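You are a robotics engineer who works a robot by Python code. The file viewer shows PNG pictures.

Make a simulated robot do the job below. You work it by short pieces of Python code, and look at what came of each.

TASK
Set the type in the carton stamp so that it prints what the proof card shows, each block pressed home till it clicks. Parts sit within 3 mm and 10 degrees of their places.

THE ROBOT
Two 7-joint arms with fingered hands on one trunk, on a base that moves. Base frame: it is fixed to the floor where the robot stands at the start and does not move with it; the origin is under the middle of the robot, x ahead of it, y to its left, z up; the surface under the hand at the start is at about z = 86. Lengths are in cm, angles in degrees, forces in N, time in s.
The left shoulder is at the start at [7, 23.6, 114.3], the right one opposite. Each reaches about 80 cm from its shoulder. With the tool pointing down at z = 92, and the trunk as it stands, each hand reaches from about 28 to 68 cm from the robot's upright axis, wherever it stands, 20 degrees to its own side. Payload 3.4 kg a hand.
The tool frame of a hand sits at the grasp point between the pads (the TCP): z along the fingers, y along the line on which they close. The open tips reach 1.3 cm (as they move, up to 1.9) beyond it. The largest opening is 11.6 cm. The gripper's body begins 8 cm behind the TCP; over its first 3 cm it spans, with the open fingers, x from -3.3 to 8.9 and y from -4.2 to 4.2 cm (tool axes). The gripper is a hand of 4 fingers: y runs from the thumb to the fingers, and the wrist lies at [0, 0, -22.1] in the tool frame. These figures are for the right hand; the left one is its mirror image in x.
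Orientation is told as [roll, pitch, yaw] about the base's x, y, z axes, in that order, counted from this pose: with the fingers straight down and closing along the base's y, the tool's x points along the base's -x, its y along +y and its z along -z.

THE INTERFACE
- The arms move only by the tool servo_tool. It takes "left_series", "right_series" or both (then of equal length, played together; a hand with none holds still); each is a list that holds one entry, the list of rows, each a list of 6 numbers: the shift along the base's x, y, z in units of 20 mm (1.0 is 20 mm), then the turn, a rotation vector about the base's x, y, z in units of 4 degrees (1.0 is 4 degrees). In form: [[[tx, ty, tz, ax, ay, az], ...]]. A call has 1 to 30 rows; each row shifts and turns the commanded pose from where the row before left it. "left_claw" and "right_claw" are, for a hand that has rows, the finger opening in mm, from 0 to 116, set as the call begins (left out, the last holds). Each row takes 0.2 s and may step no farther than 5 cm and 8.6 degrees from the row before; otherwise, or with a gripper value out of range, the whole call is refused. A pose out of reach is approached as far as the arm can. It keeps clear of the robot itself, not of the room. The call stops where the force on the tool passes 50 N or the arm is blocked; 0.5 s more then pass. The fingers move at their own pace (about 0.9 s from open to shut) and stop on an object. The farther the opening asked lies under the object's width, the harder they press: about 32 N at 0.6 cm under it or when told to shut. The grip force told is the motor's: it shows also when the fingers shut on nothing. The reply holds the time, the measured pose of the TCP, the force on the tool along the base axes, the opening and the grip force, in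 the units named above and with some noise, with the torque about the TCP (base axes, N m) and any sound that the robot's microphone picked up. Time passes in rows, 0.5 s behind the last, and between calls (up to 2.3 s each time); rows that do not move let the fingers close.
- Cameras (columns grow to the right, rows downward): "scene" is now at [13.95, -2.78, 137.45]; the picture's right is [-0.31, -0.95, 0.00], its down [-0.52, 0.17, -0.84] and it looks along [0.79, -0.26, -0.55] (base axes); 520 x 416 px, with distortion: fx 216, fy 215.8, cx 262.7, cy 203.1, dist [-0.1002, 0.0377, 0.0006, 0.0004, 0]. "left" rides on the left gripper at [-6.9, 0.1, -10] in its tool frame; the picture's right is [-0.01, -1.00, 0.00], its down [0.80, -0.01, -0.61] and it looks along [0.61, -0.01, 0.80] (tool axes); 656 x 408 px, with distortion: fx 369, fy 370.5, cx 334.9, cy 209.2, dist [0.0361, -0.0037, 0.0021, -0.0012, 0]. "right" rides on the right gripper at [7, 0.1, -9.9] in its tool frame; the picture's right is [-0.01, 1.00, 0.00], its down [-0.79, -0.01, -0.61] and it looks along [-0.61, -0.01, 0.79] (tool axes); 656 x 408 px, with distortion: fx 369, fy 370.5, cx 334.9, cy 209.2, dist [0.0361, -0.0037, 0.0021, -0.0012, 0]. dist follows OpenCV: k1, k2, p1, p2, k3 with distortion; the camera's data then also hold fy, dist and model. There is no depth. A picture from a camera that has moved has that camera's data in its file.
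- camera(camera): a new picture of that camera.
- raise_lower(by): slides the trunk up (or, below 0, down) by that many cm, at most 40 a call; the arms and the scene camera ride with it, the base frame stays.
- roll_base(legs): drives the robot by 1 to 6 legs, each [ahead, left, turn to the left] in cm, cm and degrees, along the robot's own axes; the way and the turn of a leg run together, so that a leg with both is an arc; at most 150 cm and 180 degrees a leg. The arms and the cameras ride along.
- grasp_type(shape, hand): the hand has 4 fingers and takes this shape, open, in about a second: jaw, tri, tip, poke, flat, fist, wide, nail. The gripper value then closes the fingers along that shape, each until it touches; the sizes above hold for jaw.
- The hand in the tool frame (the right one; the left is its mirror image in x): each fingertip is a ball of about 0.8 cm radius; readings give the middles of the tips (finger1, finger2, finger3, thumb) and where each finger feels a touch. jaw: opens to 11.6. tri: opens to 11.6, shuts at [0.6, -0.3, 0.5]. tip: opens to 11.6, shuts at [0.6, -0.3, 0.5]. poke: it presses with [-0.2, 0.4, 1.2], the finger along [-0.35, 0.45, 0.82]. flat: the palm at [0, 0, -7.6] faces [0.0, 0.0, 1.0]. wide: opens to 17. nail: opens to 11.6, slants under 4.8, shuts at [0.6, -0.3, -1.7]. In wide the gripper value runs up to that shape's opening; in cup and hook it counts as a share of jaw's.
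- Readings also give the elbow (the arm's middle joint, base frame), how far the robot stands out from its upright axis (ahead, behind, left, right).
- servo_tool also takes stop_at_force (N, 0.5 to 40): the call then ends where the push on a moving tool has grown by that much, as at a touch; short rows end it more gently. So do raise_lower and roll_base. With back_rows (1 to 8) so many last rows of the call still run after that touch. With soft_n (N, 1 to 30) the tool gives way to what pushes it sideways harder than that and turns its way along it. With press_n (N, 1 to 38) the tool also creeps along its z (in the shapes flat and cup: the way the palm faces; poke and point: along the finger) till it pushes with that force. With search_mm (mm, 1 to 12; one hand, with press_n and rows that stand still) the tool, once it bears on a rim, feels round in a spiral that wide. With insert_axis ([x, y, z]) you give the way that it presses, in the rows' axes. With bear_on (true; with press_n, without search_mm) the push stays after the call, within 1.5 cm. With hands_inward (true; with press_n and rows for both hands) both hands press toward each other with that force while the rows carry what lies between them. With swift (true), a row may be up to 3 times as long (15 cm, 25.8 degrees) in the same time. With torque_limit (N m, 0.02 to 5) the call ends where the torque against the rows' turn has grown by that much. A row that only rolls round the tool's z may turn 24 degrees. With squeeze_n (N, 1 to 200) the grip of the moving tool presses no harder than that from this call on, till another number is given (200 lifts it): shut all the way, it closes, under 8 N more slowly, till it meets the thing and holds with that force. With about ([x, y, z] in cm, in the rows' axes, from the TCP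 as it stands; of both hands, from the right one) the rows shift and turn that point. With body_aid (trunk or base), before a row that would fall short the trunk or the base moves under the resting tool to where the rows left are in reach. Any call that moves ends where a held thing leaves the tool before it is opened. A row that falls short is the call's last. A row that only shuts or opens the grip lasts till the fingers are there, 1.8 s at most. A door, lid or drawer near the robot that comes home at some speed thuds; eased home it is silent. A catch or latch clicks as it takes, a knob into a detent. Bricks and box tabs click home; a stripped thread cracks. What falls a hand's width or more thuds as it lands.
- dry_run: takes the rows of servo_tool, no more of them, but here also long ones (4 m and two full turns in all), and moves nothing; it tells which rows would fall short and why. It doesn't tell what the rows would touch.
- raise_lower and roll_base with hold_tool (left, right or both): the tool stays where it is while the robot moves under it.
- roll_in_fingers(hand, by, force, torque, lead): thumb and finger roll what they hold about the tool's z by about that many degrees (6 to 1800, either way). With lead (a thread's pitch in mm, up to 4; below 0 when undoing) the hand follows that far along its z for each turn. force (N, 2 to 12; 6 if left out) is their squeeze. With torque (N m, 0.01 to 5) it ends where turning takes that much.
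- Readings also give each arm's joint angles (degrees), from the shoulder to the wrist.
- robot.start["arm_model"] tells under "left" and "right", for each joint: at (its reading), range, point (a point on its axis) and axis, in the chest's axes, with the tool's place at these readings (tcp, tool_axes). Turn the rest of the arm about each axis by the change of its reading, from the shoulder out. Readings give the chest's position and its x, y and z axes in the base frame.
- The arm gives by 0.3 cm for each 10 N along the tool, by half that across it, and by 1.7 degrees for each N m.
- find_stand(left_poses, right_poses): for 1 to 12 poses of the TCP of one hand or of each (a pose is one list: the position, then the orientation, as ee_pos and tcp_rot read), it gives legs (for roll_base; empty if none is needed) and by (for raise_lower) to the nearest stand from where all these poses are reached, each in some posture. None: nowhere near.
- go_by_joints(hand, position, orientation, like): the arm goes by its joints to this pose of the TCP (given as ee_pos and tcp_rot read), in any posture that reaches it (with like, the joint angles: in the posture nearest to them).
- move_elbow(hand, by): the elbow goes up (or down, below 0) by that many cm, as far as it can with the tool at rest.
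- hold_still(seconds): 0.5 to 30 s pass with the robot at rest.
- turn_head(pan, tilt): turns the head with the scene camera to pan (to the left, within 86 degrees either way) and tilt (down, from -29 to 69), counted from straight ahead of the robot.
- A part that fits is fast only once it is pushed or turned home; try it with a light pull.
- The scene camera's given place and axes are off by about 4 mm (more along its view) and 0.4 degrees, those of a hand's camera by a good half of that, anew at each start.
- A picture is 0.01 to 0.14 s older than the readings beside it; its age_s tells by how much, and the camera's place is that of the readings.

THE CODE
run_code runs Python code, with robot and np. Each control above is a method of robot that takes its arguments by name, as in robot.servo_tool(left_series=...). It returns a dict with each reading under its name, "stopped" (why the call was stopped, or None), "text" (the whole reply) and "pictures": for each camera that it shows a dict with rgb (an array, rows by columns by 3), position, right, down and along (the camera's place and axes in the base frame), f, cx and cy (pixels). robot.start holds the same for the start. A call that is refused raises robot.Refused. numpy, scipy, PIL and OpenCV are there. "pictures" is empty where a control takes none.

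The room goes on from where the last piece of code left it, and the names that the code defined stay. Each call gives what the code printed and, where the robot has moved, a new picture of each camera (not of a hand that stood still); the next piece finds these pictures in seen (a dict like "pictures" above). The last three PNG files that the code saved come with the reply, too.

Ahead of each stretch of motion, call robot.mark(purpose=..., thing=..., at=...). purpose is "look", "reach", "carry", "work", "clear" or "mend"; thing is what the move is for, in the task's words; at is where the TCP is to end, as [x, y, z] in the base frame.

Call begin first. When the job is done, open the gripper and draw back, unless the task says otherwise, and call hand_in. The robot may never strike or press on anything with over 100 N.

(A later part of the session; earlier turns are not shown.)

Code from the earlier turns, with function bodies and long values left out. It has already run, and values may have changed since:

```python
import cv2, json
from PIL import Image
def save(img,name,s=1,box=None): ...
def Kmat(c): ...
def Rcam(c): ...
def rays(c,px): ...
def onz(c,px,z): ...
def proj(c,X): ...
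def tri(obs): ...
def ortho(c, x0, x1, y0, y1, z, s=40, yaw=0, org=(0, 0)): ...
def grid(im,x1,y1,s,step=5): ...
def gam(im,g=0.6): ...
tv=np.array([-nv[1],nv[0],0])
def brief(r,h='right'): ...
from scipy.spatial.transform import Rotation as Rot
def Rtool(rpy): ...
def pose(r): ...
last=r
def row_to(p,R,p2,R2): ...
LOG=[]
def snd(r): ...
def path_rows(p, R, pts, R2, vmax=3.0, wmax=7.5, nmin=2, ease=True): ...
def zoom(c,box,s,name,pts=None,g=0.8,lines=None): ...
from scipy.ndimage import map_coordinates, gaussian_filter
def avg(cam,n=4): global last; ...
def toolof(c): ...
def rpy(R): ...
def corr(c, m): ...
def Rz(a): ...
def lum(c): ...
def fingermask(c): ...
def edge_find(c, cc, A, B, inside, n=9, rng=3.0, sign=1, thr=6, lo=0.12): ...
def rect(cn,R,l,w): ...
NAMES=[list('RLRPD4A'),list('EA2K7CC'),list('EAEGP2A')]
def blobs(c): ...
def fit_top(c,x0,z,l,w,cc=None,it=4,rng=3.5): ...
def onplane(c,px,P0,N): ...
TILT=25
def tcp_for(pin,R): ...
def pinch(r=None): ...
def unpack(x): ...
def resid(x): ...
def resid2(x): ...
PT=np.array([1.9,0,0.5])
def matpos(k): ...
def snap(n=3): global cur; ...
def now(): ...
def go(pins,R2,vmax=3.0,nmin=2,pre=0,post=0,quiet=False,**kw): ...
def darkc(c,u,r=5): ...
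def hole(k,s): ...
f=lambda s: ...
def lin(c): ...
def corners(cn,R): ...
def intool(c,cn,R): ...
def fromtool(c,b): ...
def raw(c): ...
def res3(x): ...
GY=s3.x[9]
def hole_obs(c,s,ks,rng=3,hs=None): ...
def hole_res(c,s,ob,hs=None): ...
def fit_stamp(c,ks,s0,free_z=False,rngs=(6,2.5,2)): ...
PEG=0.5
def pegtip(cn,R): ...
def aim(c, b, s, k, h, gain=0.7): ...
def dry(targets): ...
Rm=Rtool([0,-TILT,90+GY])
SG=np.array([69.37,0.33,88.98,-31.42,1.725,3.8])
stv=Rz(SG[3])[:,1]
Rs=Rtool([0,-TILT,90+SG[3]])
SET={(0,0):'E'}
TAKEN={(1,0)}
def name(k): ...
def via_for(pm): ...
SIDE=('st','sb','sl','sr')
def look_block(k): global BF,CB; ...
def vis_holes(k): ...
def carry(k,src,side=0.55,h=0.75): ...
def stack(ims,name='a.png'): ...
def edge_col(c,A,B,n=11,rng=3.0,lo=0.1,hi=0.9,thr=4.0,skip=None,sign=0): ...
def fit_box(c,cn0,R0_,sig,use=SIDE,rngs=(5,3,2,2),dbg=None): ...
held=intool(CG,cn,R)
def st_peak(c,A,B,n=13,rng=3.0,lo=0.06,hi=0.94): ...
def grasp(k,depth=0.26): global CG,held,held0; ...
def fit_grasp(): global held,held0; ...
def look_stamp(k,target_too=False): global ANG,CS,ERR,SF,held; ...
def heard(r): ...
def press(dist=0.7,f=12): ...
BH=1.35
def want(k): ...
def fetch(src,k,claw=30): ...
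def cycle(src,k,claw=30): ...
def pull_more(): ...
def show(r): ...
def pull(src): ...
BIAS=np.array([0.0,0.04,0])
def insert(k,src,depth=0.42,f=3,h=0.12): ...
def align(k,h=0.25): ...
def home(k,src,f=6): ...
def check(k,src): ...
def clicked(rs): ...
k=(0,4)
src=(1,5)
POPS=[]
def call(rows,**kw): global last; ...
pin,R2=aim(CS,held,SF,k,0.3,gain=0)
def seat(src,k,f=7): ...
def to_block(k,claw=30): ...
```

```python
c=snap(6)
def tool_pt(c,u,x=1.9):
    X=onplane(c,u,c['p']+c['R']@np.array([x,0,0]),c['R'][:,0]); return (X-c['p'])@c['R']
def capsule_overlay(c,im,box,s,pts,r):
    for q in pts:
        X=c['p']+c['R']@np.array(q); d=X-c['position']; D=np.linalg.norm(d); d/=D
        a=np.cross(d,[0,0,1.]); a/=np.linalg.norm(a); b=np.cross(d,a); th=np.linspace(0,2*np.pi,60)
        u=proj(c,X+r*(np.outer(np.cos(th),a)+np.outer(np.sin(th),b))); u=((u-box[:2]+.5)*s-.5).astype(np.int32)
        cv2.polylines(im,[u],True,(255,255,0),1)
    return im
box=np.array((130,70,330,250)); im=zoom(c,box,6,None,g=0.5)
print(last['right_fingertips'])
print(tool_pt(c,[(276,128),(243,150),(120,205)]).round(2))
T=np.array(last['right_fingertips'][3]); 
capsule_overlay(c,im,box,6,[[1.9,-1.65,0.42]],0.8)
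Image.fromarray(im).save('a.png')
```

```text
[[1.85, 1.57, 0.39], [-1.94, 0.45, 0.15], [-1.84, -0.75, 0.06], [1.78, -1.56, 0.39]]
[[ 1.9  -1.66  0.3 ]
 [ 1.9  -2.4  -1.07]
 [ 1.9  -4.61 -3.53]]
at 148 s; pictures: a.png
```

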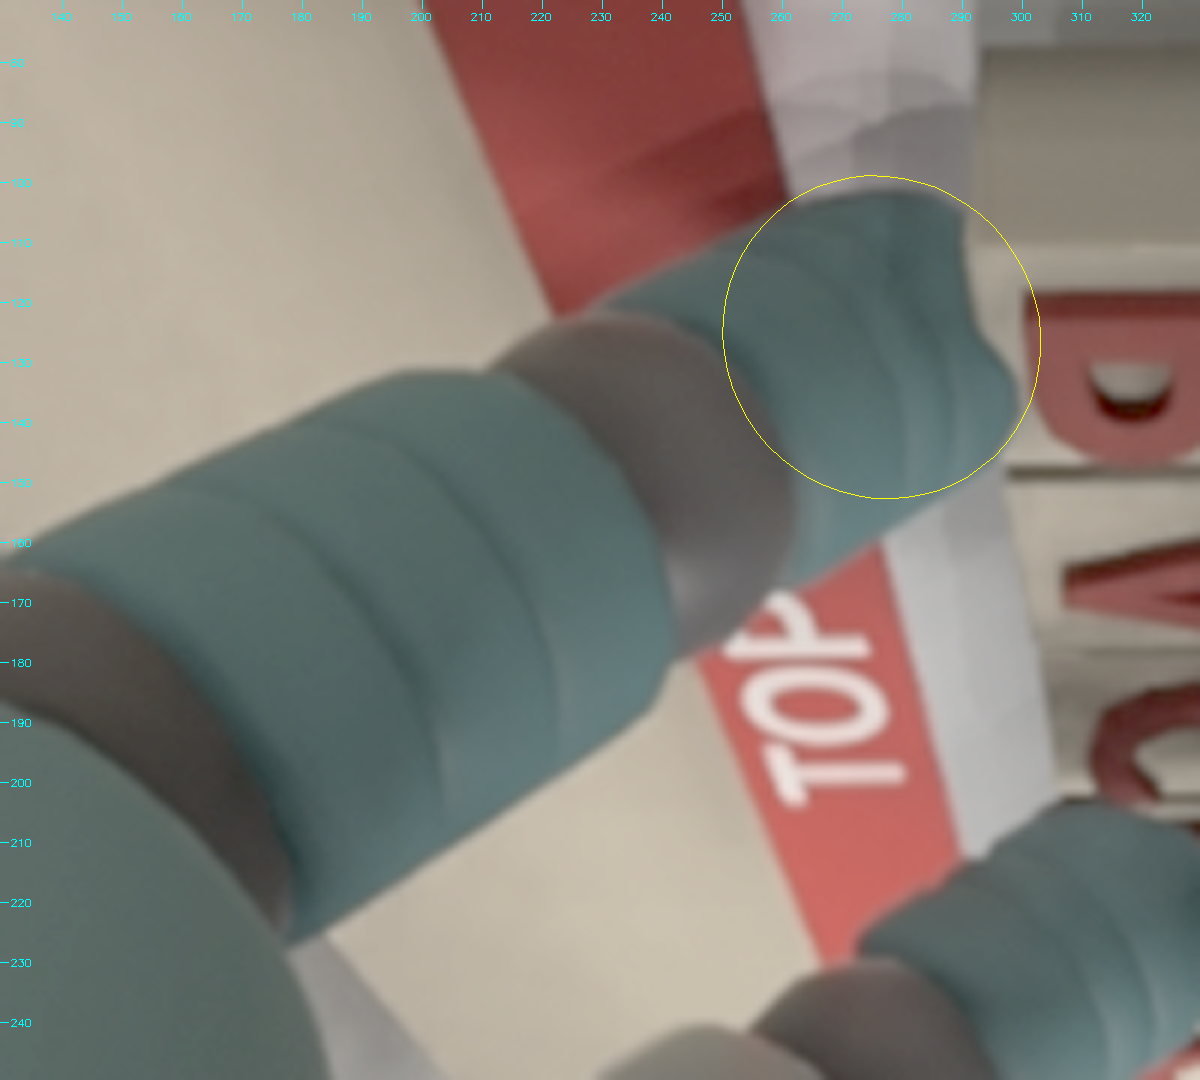

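```python
ROLL=4.5
def Rwork(yaw): return Rot.from_rotvec(-np.radians(ROLL)*Rz(yaw)[:,1]).as_matrix()@Rtool([0,-TILT,90+yaw])
Rm=Rwork(GY); B0=(np.array([1.83,0.06,0.33]),Rm.T@Rz(GY))
def grasp(k,depth=0.17):
    global held,held0,CG
    cn,R=BF; R2=Rm; Rn=now()[1]
    if np.degrees(Rot.from_matrix(R2@Rn.T).magnitude())<0.8: R2=Rn
    robot.mark(purpose='reach',thing=name(k),at=list(tcp_for(cn-[0,0,depth],R2)))
    r=go([cn-[0,0,depth]],R2,vmax=1.0,stop_at_force=5)
    assert not r['stopped']
    r=call([[0]*6],right_claw=8,squeeze_n=12); show(r); TAKEN.add(k)
    CG=snap(); im=fit_grasp(); tipdepths(); return im
def tipdepths():
    T=np.array(last['right_fingertips'])[[0,3]]; q=(T-held[0])@held[1]
    print('  tips in block frame (finger1, thumb):',q.round(2).tolist())
i0=to_block((0,4)); i1=grasp((0,4)); stack([np.hstack([i0,i1])])
```

```text
t 149.0 pin [69.93 -5.71 89.91] rot [-0.1, -23.9, 57.8] F [0.3, 0.2, 2.4] T [-0.02, -0.01, -0.04] w 3.12 g 12.4  
t 153.3 pin [ 49.75 -32.9   90.7 ] rot [-4.7, -24.8, 69.6] F [0.0, -0.5, 0.7] T [-0.03, -0.01, 0.0] w 2.96 g 0.2  
type block D off grid [ 0.17  0.27 -0.03] yaw 0.2 {'st': (11, 0.01), 'sb': (7, -0.17), 'sl': (2, 1.38), 'sr': (8, -0.17), 'tl': (6, -0.04), 'tr': (6, 0.28)}
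t 154.6 pin [ 49.71 -32.51  88.91] rot [-4.7, -24.8, 69.6] F [0.1, 0.3, 0.5] T [-0.02, 0.0, 0.01] w 2.96 g 0.0  
t 155.7 pin [ 49.7  -32.51  88.89] rot [-4.7, -24.8, 69.6] F [-0.5, 0.6, -0.6] T [0.02, -0.01, 0.01] w 1.64 g 12.0  
held [ 1.96 -0.   -0.03] [ 0.04 -0.27  0.27 -0.11 -1.73  0.86] {'st': (11, -0.02), 'sb': (0, 0.0), 'sl': (8, 0.06), 'sr': (8, -0.09)} [[1.91, 1.16, 0.49], None, None, [1.73, -1.07, 0.36]]
Traceback (most recent call last):
  File "code52", line 17, in <module>
    i0=to_block((0,4)); i1=grasp((0,4)); stack([np.hstack([i0,i1])])
                           ~~~~~^^^^^^^
  File "code52", line 13, in grasp
    CG=snap(); im=fit_grasp(); tipdepths(); return im
                  ~~~~~~~~~^^
  File "code32", line 17, in fit_grasp
    assert info['st'][0]>8 and info['sb'][0]>5
           ^^^^^^^^^^^^^^^^^^^^^^^^^^^^^^^^^^^
AssertionError
at 156 s; pictures: scene, right
```

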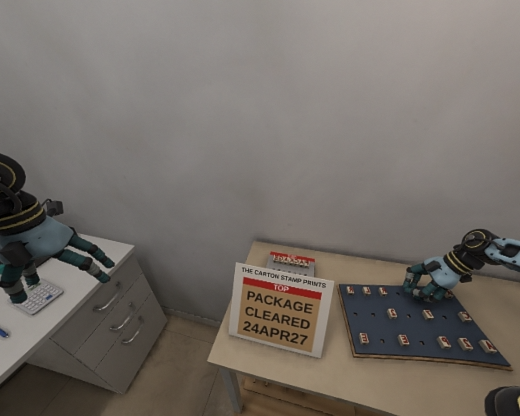

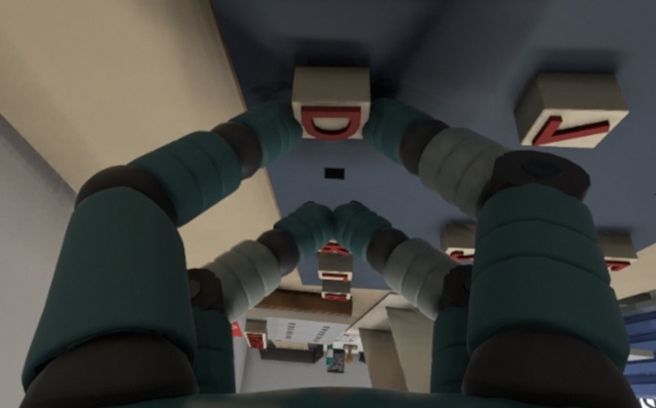

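```python
def coarse(c,cn,R,rn=0.5,rt=0.7):
    # slide the box in its own plane to where the side face's two long edges and the top's ends match best
    L=lum(c); best=(-1e9,cn); s=np.linspace(.06,.94,12)
    def mline(A,B,du): 
        u=proj(c,A+np.outer(s,B-A))+du; return map_coordinates(L,u.T[::-1],order=1,mode='nearest')
    for dt in np.arange(-rt,rt+.01,0.04):
        Q=corners(cn+R[:,1]*dt,R)
        a=np.median(mline(Q[1],Q[2],[0,2])-mline(Q[1],Q[2],[0,-2])); b=np.median(np.abs(mline(Q[5],Q[6],[0,2])-mline(Q[5],Q[6],[0,-2])))
        sc=min(a,25)+min(b,15)+0.05*(a+b)
        if sc>best[0]: best=(sc,cn+R[:,1]*dt)
    cn=best[1]; best=(-1e9,cn)
    for dn in np.arange(-rn,rn+.01,0.04):
        Q=corners(cn+R[:,0]*dn,R); e=lambda A,B:np.mean(np.abs(mline(A,B,[2,0])-mline(A,B,[-2,0])))
        sc=e(Q[1],Q[5])+e(Q[2],Q[6])+e(Q[1],(Q[1]+Q[0])/2)+e(Q[2],(Q[2]+Q[3])/2)
        if sc>best[0]: best=(sc,cn+R[:,0]*dn)
    return best[1]
def fit_block(c,k):
    global BF
    d=[]; g=matpos(k); c0=coarse(c,g,Rz(GY))
    cn,R,x,info=fit_box(c,c0,Rz(GY),[.3,.3,.1,.3,.3,2],use=SIDE+('tl','tr'),dbg=d,rngs=(3,2,2))
    BF=(cn,R); print(name(k),'off grid',(cn-g).round(2),'yaw',x[5].round(1),info)
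    im=zoom(c,(240,10,420,150),3,None,pts=d[0][0]); stack([im])
    assert np.linalg.norm(cn-g)<0.5 and info['st'][0]>9 and info['sb'][0]>5 and min(info['tl'][0],info['tr'][0])>4
    return im
def look_block(k):
    global CB
    CB=snap(); return fit_block(CB,k)
def fit_grasp():
    global held,held0
    c=CG; d=[]; cn=coarse(c,fromtool(c,B0)[0],Rz(GY),0.3,0.6)
    cn,R,x,info=fit_box(c,cn,Rz(GY),[.2,.2,.2,0.5,1.5,2],use=SIDE,dbg=d,rngs=(4,3,2,2)); held=held0=intool(c,cn,R)
    print('held',held[0].round(2),x.round(2),info,last.get('right_touch'))
    im=zoom(c,(240,40,420,180),3,None,pts=d[0][0]); stack([im])
    assert info['st'][0]>8 and info['sb'][0]>5
    return im
print(BF[0]); i0=fit_block(CB,(0,4)); print(BF[0],(CB['p']+CB['R']@PT).round(2),(CG['p']+CG['R']@PT).round(2)); i1=fit_grasp(); tipdepths(); print(fromtool(CG,held)[0]); stack([np.hstack([i0,i1])])
```

```text
[ 49.8246593  -32.63762485  89.03524499]
type block D off grid [ 0.05 -0.04 -0.09] yaw 0.3 {'st': (13, 0.13), 'sb': (8, -0.06), 'sl': (8, -0.03), 'sr': (7, 0.13), 'tl': (7, 0.02), 'tr': (7, -0.14)}
[ 49.71311183 -32.93933701  88.97870814] [ 49.83 -33.07  90.76] [ 49.59 -32.62  89.05]
held [2.13 0.01 0.29] [-0.    0.11 -0.08  0.42 -2.23  0.32] {'st': (13, 0.43), 'sb': (8, -0.05), 'sl': (8, 0.04), 'sr': (8, -0.01)} [[1.91, 1.16, 0.49], None, None, [1.73, -1.07, 0.36]]
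  tips in block frame (finger1, thumb): [[-1.69, 0.25, -0.12], [1.57, 0.22, 0.03]]
[ 49.46407754 -32.89076003  89.15020182]
at 156 s; pictures: a.png
```

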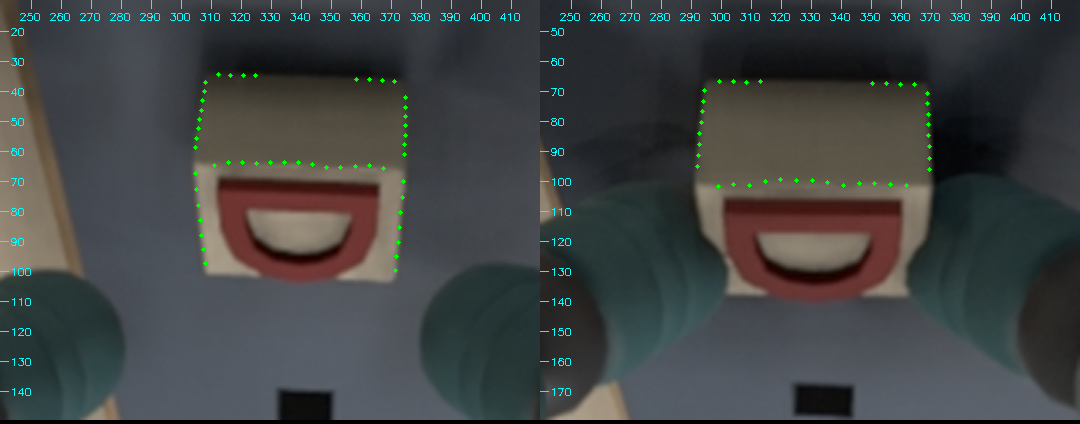

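```python
k=(1,0); src=(0,4)
i2=carry(k,src); tipdepths(); i3=align(k); tipdepths(); stack([i2,i3])
```

```text
t 160.3 pin [72.13  4.83 91.38] rot [-2.5, -24.4, 59.2] F [-0.7, 0.5, 0.5] T [0.01, -0.01, 0.02] w 1.56 g 12.4  
 stamp [ 0.08  0.06  0.14 -0.03] n 60 rms 0.09 | held [2.15 0.03 0.3 ] [(13, 0.1), (8, -0.09), (8, 0.08), (8, -0.01)] | tip err [-0.02  -0.275  0.719] ang [ 0.9 -0.7  0.2]
  tips in block frame (finger1, thumb): [[-1.66, 0.26, -0.09], [1.6, 0.24, 0.03]]
t 161.2 pin [72.14  4.92 90.84] rot [-2.5, -24.4, 59.3] F [0.4, -0.2, -0.2] T [0.0, -0.01, 0.04] w 1.57 g 11.9  
 stamp [ 0.04 -0.07  0.06 -0.1 ] n 60 rms 0.09 | held [2.16 0.03 0.27] [(13, 0.1), (8, -0.13), (8, 0.07), (8, -0.17)] | tip err [ 0.063 -0.113  0.245] ang [ 0.9 -0.5  0.4]
  tips in block frame (finger1, thumb): [[-1.66, 0.28, -0.12], [1.6, 0.26, 0.0]]
at 161 s; pictures: scene, right, a.png
```

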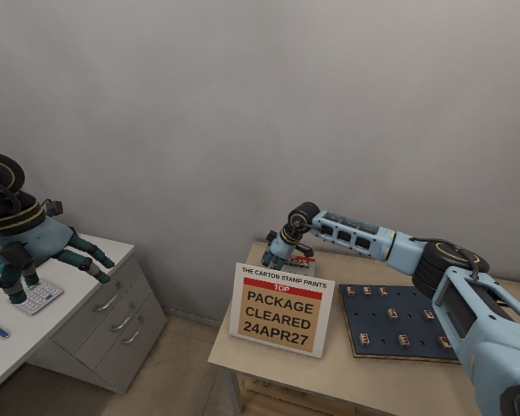

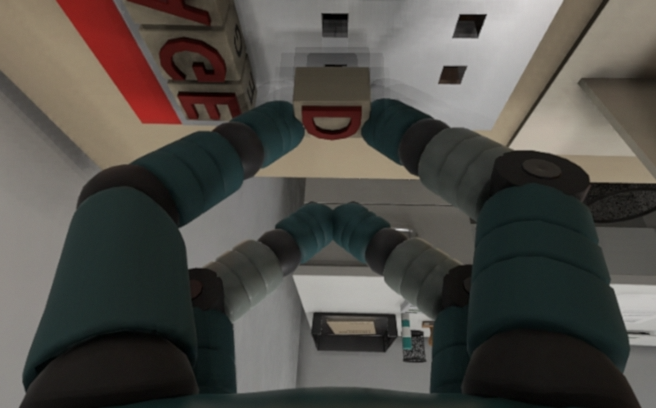

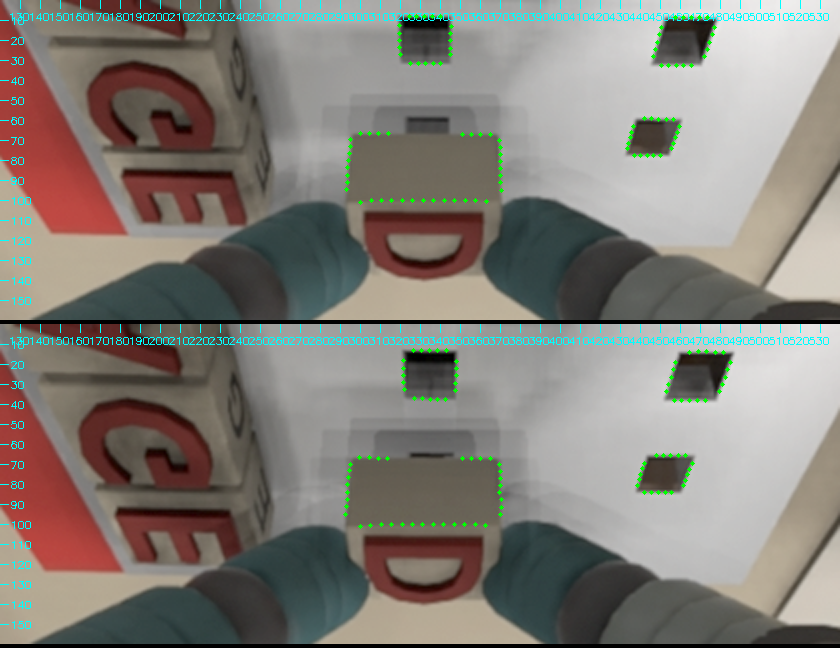

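```python
seat(src,k); tipdepths(); print(last.get('right_touch'),last['right_fingertips'])
zoom(CS,(140,40,400,200),5,'b.png',g=0.6);
```

```text
t 162.9 pin [72.25  4.98 90.38] rot [-2.3, -24.4, 59.1] F [-1.2, 1.8, 0.1] T [0.0, 0.03, -0.04] w 1.57 g 12.1  
 stamp [ 0.02 -0.04  0.02 -0.27] n 60 rms 0.08 | held [2.16 0.02 0.28] [(13, 0.24), (8, -0.25), (8, 0.07), (8, -0.14)] | tip err [ 0.026  0.043 -0.238] ang [ 2.  -0.3  0.1]
   >> 164.7 ['heard: snap']
t 164.7 pin [72.43  5.03 90.22] rot [-2.5, -23.8, 59.1] F [-2.6, 2.1, 3.1] T [0.01, 0.05, -0.04] w 1.62 g 11.6 stopped in row 3 (right hand): it sank and bears again, or is held from two sides; the com ['the right tool went since the first touch: [0.01, 0.07, -0.12]', 'heard: snap']
 stamp [ 0.11 -0.15 -0.   -0.16] n 60 rms 0.07 | held [2.14 0.01 0.18] [(13, 0.13), (8, -0.16), (8, 0.15), (8, -0.16)] | tip err [ 0.015  0.021 -0.478] ang [ 0.3 -0.8 -0.3]
SEATED
  tips in block frame (finger1, thumb): [[-1.58, 0.26, -0.1], [1.55, 0.38, -0.05]]
[[1.97, 1.13, 0.4], None, None, [1.89, -1.09, 0.38]] [[1.93, 1.59, 0.34], [-1.96, 0.59, 0.15], [-1.84, -0.67, 0.08], [1.83, -1.54, 0.42]]
at 165 s; pictures: scene, right, a.png, b.png
```

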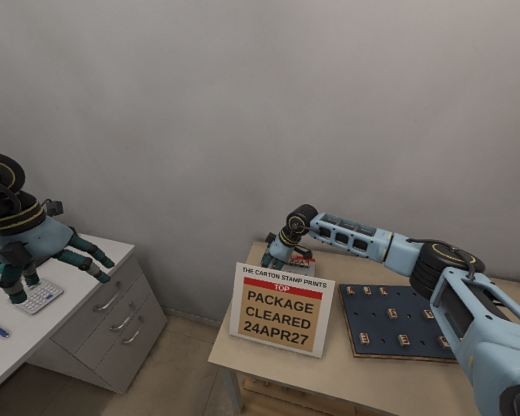

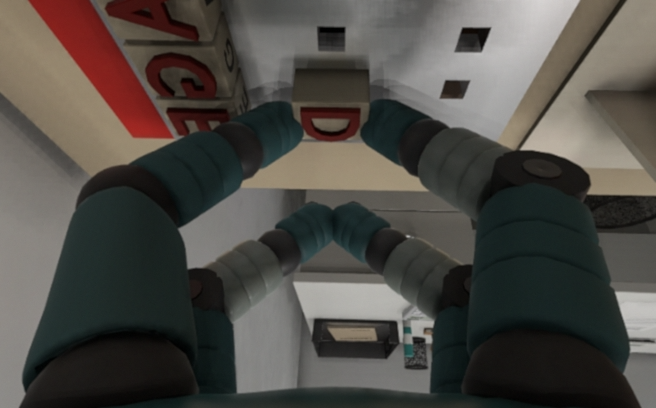

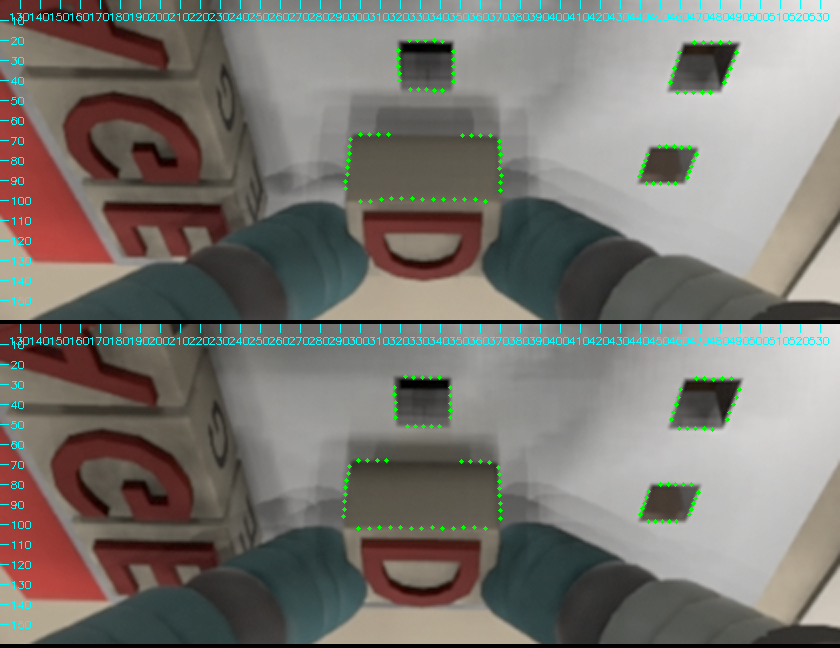

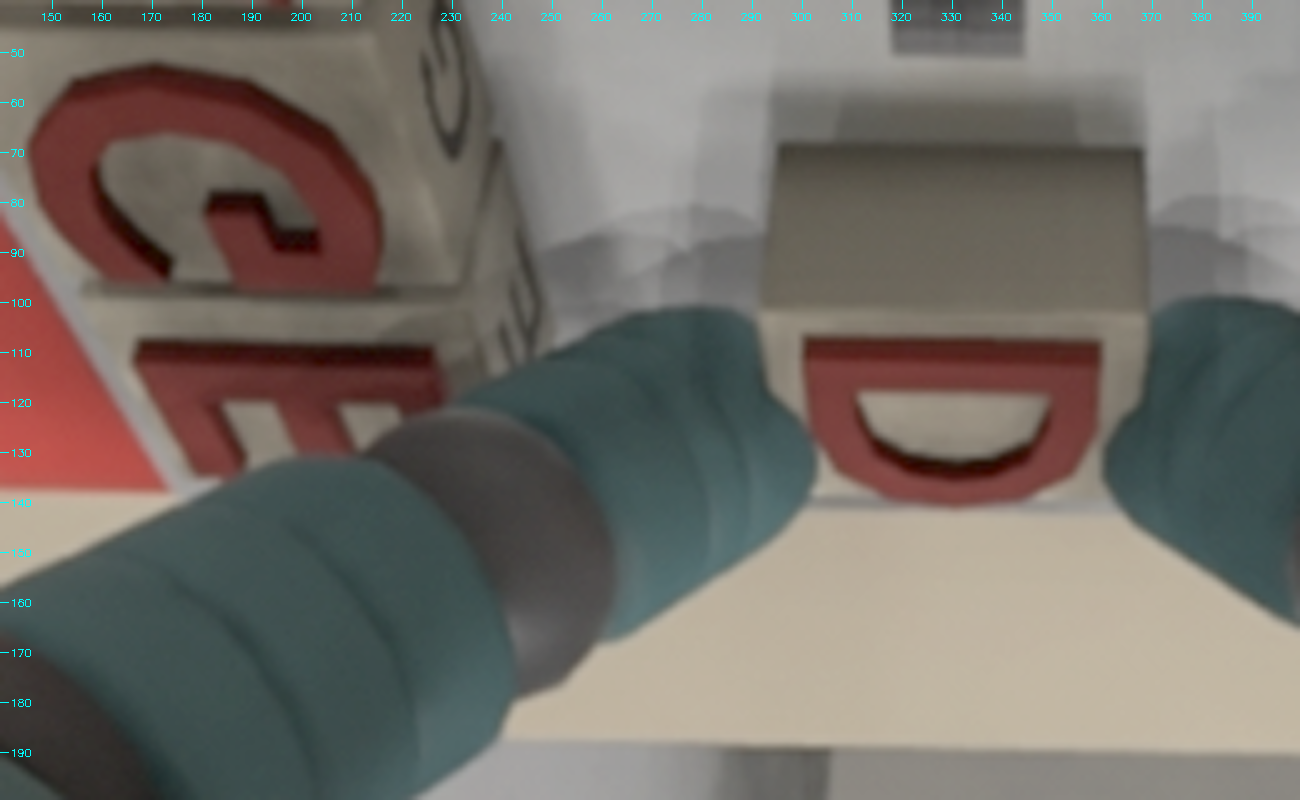

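```python
robot.mark(purpose='clear',thing='type block D in the carton stamp',at=list(now()[0]+[0,0,3]))
r=call([[0]*6],right_claw=23); show(r); print(r.get('right_touch'),r['right_fingertips']); tipdepths()
c=snap(); zoom(c,(140,40,400,200),5,'b.png',g=0.6);
```

```text
>> 166.2 ['heard: pop']
t 166.2 pin [72.38  5.02 90.22] rot [-2.7, -23.8, 59.2] F [-0.6, 2.2, 3.1] T [-0.03, 0.01, -0.06] w 2.08 g 0.0  ['heard: pop']
[None, None, None, [2.05, -2.38, 0.18]] [[1.86, 1.95, 0.43], [-1.92, 0.92, 0.13], [-1.95, -0.9, 0.19], [1.83, -1.81, 0.44]]
  tips in block frame (finger1, thumb): [[-1.94, 0.36, -0.16], [1.82, 0.39, -0.06]]
at 166 s; pictures: scene, right, b.png
```

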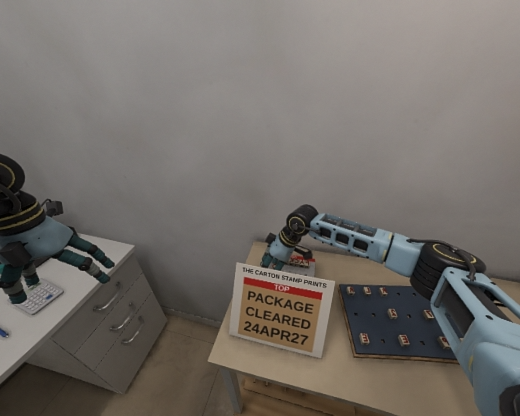

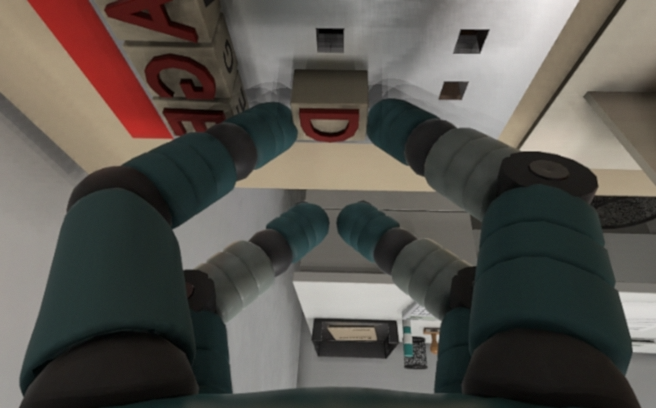

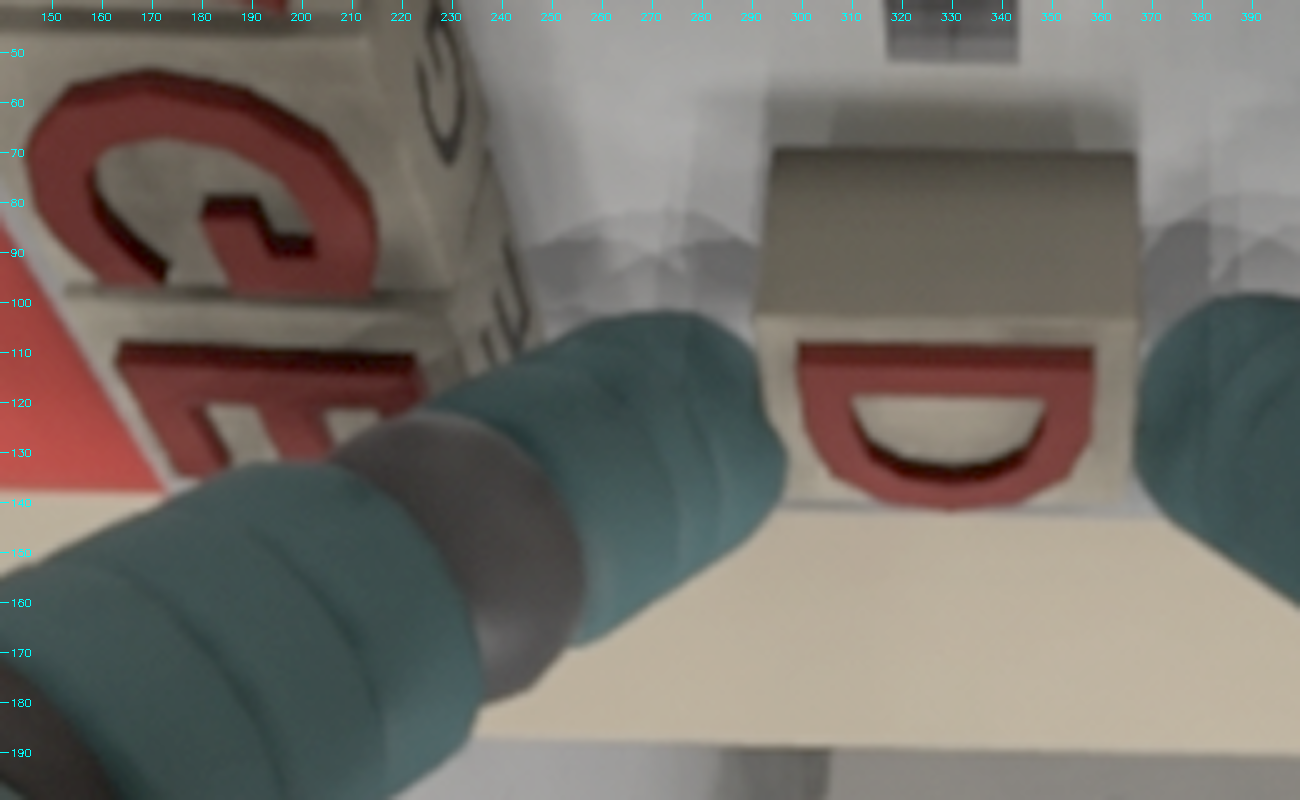

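```python
POPS.clear(); SET.pop((0,0))
Rp=Rtool([0,-TILT,90+SG[3]])
top00=hole((0,0),SG)+[0,0,BH]
robot.mark(purpose='mend',thing='type block E in the far row',at=list(tcp_for(top00+[0,0,1.1],Rp)))
p=pinch()
r=go([p+[0,0,1.9]],now()[1],vmax=0.6); print(r.get('right_touch'))
r=go([top00+[0,0,2.0]],Rp,vmax=1.5,right_claw=0,squeeze_n=5); print(r['right_fingertips'])
c=CP0=snap(); zoom(c,(170,0,560,240),3,'b.png',g=0.6);
```

```text
t 167.9 pin [72.46  4.93 91.9 ] rot [-2.6, -23.9, 59.3] F [0.5, 0.7, -0.1] T [-0.03, -0.02, -0.04] w 2.32 g 0.1  
None
t 169.2 pin [75.23  2.85 92.34] rot [0.1, -25.1, 58.8] F [0.2, 1.1, -0.2] T [0.01, 0.02, 0.02] w 0.01 g 4.8  
[[1.91, 0.66, 0.56], [-1.91, 0.76, 0.45], [-1.89, -0.51, 0.36], [1.93, -0.62, 0.52]]
at 169 s; pictures: scene, right, b.png
```

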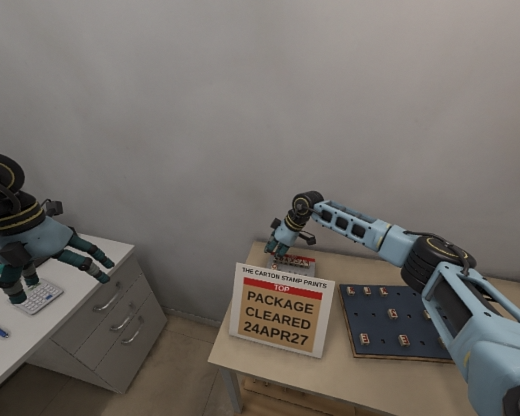

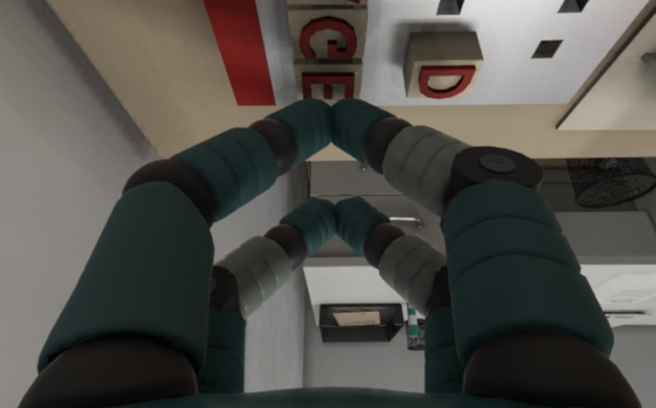

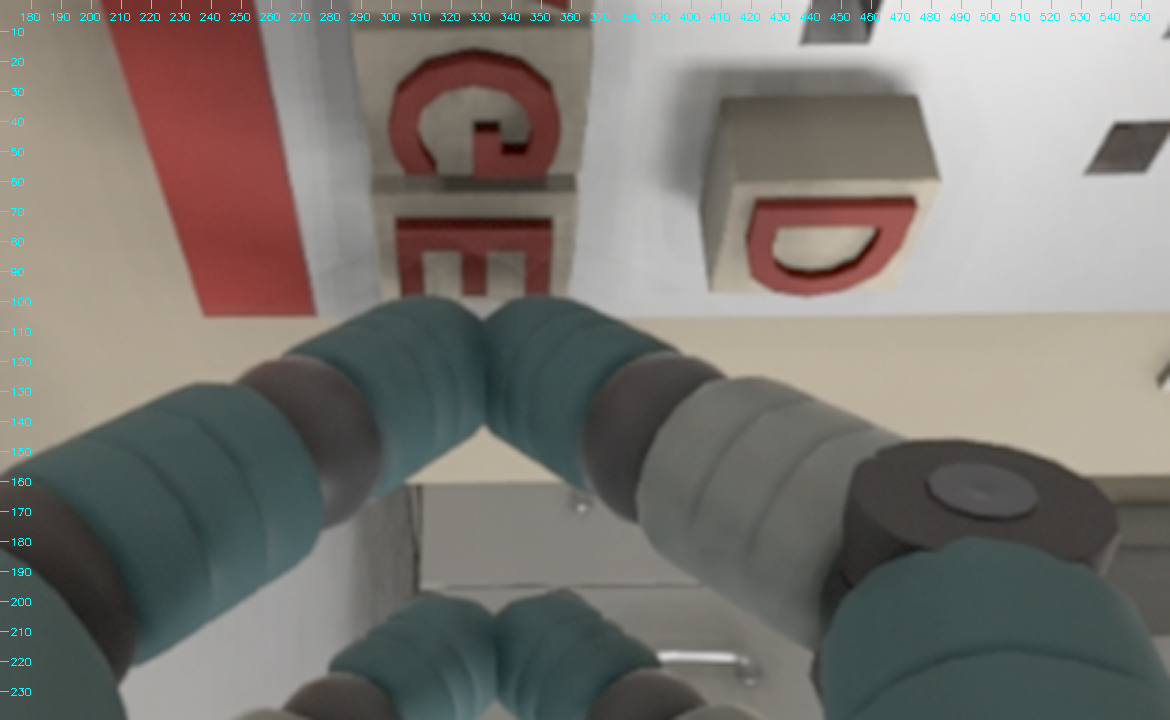

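```python
s,ob,e=fit_stamp(c,[(2,0),(2,1),(1,1)],SG,True,rngs=(6,3,2)); print((s-SG).round(2),e,len(ob[0]))
for kk in [(1,0),(0,0)]:
    cn,R,x,info=fit_box(c,hole(kk,s)+[0,0,BH],Rz(s[3]),[.05,.03,.3,.5,.5,1],use=('st','sb','sr','tr') if kk==(1,0) else ('st','tl','tr'),rngs=(4,2,2)); print(kk,x.round(2),info)
def press_top(k,s,f=7,reach=0.45):
    top=hole(k,s)+[0,0,BH]; p,R=now(); pin=p+R@PT
    a=top+[0,0,1.45]; b=top+[0,0,reach]
    n=int(np.ceil((a[2]-b[2])/0.14))
    rows=np.vstack([path_rows(p,R,[tcp_for(a,R)],R,vmax=0.5,nmin=1,ease=False),np.tile([0,0,-(a[2]-b[2])/2/n,0,0,0],(n,1))])
    r=call(rows,stop_at_force=f); show(r); print('  touch',r.get('right_touch'),'height over top %.2f'%(pinch()[2]-top[2]))
    return r
r=press_top((0,0),s)
c=snap(); zoom(c,(170,0,560,240),3,'b.png',g=0.6);
```

```text
[ 0.05  0.01 -0.    0.02  0.    0.  ] 0.06940705318374624 20
(1, 0) [ 0.03 -0.    0.03 -0.1  -0.12  0.03] {'st': (13, 0.07), 'sb': (8, 0.09), 'sr': (8, 0.1), 'tr': (4, -0.28)}
(0, 0) [ 0.05  0.    0.14 -0.05  0.05 -0.38] {'st': (13, 0.03), 'tl': (6, 0.07), 'tr': (7, 0.01)}
   >> 171.2 ['heard: snap']
t 171.2 pin [75.25  2.89 91.7 ] rot [0.1, -24.9, 58.7] F [-0.9, -0.6, 3.4] T [-0.03, 0.05, -0.03] w 0.01 g 4.6 stopped in row 8 (right hand): the force on the tool changed by as much as was asked; the  ['heard: snap']
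  touch None height over top 1.37
at 171 s; pictures: scene, right, b.png
```

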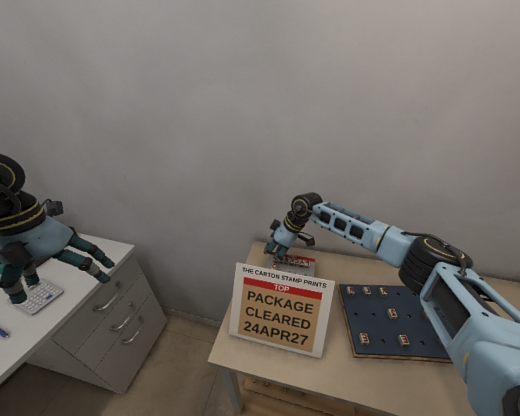

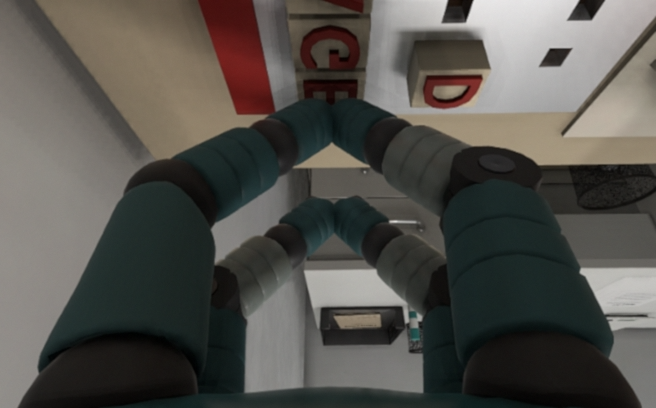

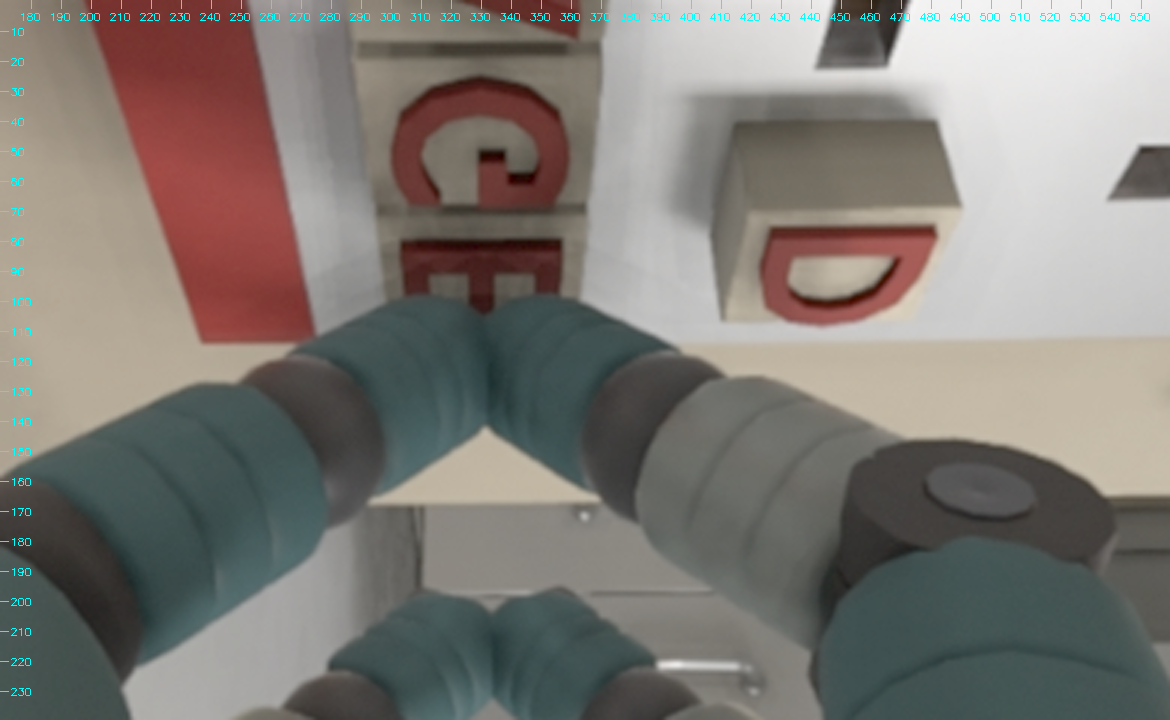

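```python
SET[(0,0)]='E'; LEAN=6.0
def Rblock(s): return Rot.from_rotvec(-np.radians(LEAN)*Rz(s[3])[:,1]).as_matrix()@Rz(s[3])
def aim(c,b,s,k,h,gain=0.7):
    cn,R=fromtool(c,b); rv=Rot.from_matrix(Rblock(s)@R.T).as_rotvec()*gain
    R2=Rot.from_rotvec(rv).as_matrix()@c['R']; tip=b[0]-b[1][:,2]*(BH+PEG)
    p2=hole(k,s)+[0,0,h]-R2@tip
    return p2+R2@PT,R2
def angerr(): return ANG-np.array([0,-LEAN,0])
def align(k,h=0.25):
    pin,R2=aim(CS,held,SF,k,h,gain=0.9 if np.abs(angerr()).max()>1.5 else 0)
    go([pin+BIAS[1]*stv],R2,vmax=0.6)
    return look_stamp(k)
def to_block(k):
    p=pinch(); g=matpos(k)
    robot.mark(purpose='clear',thing='type block in the carton stamp',at=list(tcp_for(p+[0,0,1.2],now()[1])))
    r=call([[0,0,0.2,0,0,0],[0,0,0.4,0,0,0]]); assert not POPS
    robot.mark(purpose='reach',thing=name(k),at=list(tcp_for(g-[0,0,0.15],Rm)))
    pts=[p+[0,0,3.0]]+([via_for(g)] if p@tv>24 else [])+[g+[0,0,5.0],g+[0,0,1.8]]
    r=go(pts,Rm,vmax=4.0,right_claw=30); assert not POPS
    return look_block(k)
def fetch(src,k):
    assert NAMES[src[0]][src[1]]==want(k) and src not in TAKEN and k not in SET
    i0=to_block(src); i1=grasp(src,0.15); i2=carry(k,src); i3=align(k); tipdepths()
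    stack([np.hstack([i0,i1]),i2,i3],'f.png')
k=(1,1); src=(2,0); fetch(src,k)
```

```text
t 175.8 pin [44.07 -9.1  90.66] rot [-4.7, -25.1, 69.6] F [0.0, 0.1, -0.5] T [0.01, -0.01, 0.03] w 2.94 g 0.0  
type block E off grid [ 0.12  0.02 -0.06] yaw 0.2 {'st': (13, 0.07), 'sb': (8, -0.0), 'sl': (7, 0.13), 'sr': (8, -0.11), 'tl': (7, -0.09), 'tr': (7, 0.08)}
t 177.1 pin [44.35 -9.15 88.84] rot [-4.7, -25.1, 69.6] F [-0.2, -0.4, 0.3] T [-0.02, 0.02, 0.0] w 2.94 g 0.0  
t 178.2 pin [44.35 -9.16 88.84] rot [-4.7, -25.1, 69.6] F [-0.1, -0.4, 0.9] T [-0.03, -0.02, 0.02] w 1.56 g 12.4  
held [1.83 0.02 0.47] [-0.01  0.14 -0.12 -0.08 -1.19  0.19] {'st': (13, 0.07), 'sb': (8, 0.03), 'sl': (8, -0.01), 'sr': (8, 0.02)} [[1.97, 1.11, 0.48], None, None, [1.95, -1.09, 0.35]]
  tips in block frame (finger1, thumb): [[-1.7, -0.06, -0.16], [1.59, -0.16, 0.07]]
t 181.5 pin [70.73  3.31 91.43] rot [-10.3, -24.8, 62.8] F [0.3, 0.6, 0.2] T [0.01, 0.01, -0.02] w 1.48 g 12.0  
 stamp [ 0.08  0.01  0.11 -0.12] n 68 rms 0.13 | held [1.86 0.02 0.44] [(13, -0.04), (8, 0.08), (7, -0.02), (8, -0.0)] | tip err [-0.045 -0.34   0.791] ang [-0.5 -7.8 -0.1]
t 182.4 pin [70.97  3.26 90.99] rot [-8.9, -25.3, 62.1] F [1.0, -0.2, 0.0] T [-0.02, -0.05, 0.05] w 1.48 g 12.0  
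 stamp [ 0.05 -0.12 -0.   -0.08] n 65 rms 0.15 | held [1.86 0.01 0.43] [(13, -0.05), (8, 0.12), (7, 0.18), (8, -0.05)] | tip err [ 0.005 -0.097  0.263] ang [-0.3 -6.   0.3]
  tips in block frame (finger1, thumb): [[-1.54, -0.03, -0.1], [1.58, -0.12, 0.02]]
at 182 s; pictures: scene, right, a.png, f.png
```

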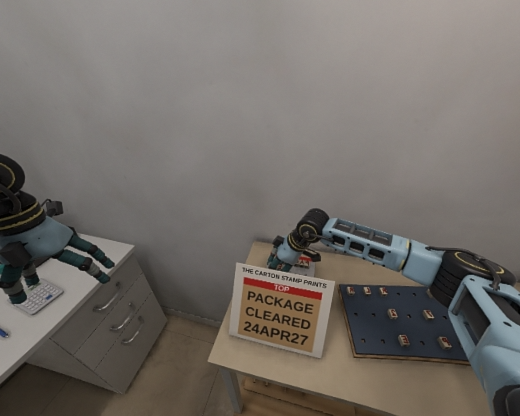

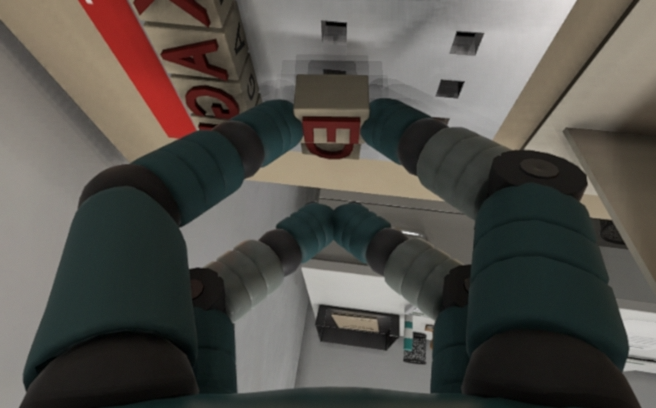

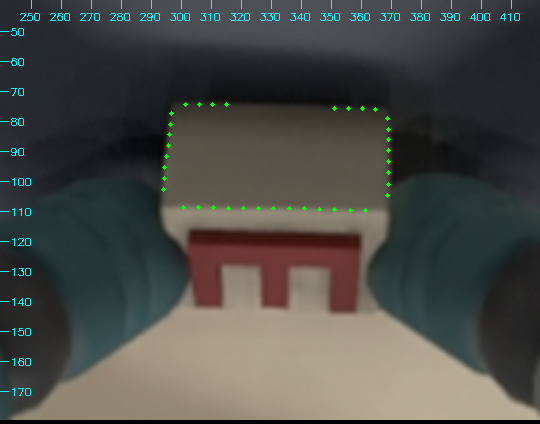

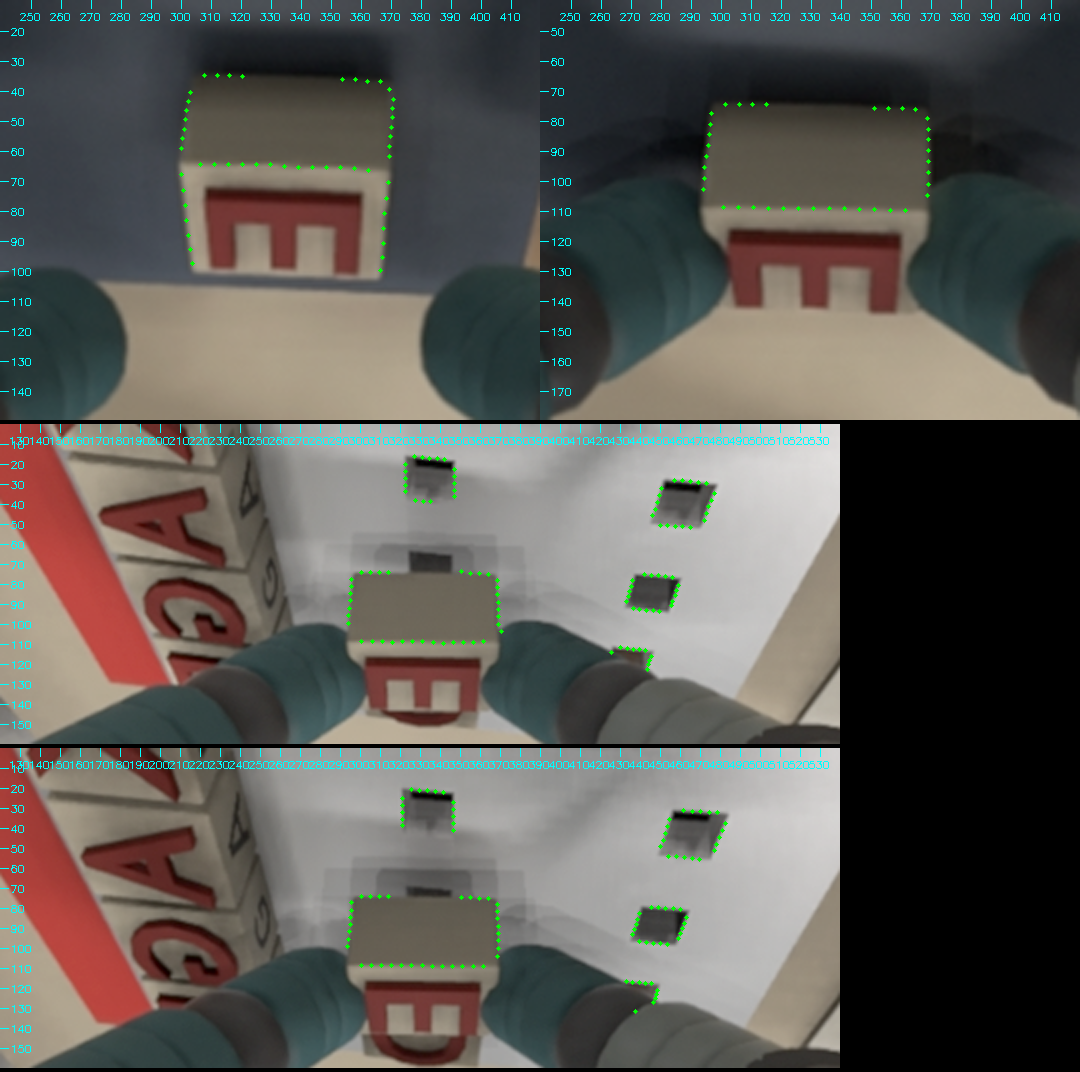

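```python
im=insert(k,src,depth=0.3,f=2.5); tipdepths(); stack([im,zoom(CS,(180,40,420,180),4,None,g=0.6)])
```

```text
t 184.0 pin [71.04  3.31 90.35] rot [-8.8, -25.3, 62.1] F [-1.6, 1.9, 0.6] T [-0.01, 0.07, -0.05] w 1.44 g 11.5  
 stamp [ 0.    0.08 -0.01 -0.19] n 60 rms 0.31 | held [1.86 0.01 0.43] [(13, -0.05), (8, 0.08), (8, 0.06), (8, 0.03)] | tip err [ 0.036  0.054 -0.359] ang [-0.1 -5.7 -0.2]
  tips in block frame (finger1, thumb): [[-1.54, -0.05, -0.11], [1.58, -0.11, 0.02]]
at 184 s; pictures: scene, right, a.png
```

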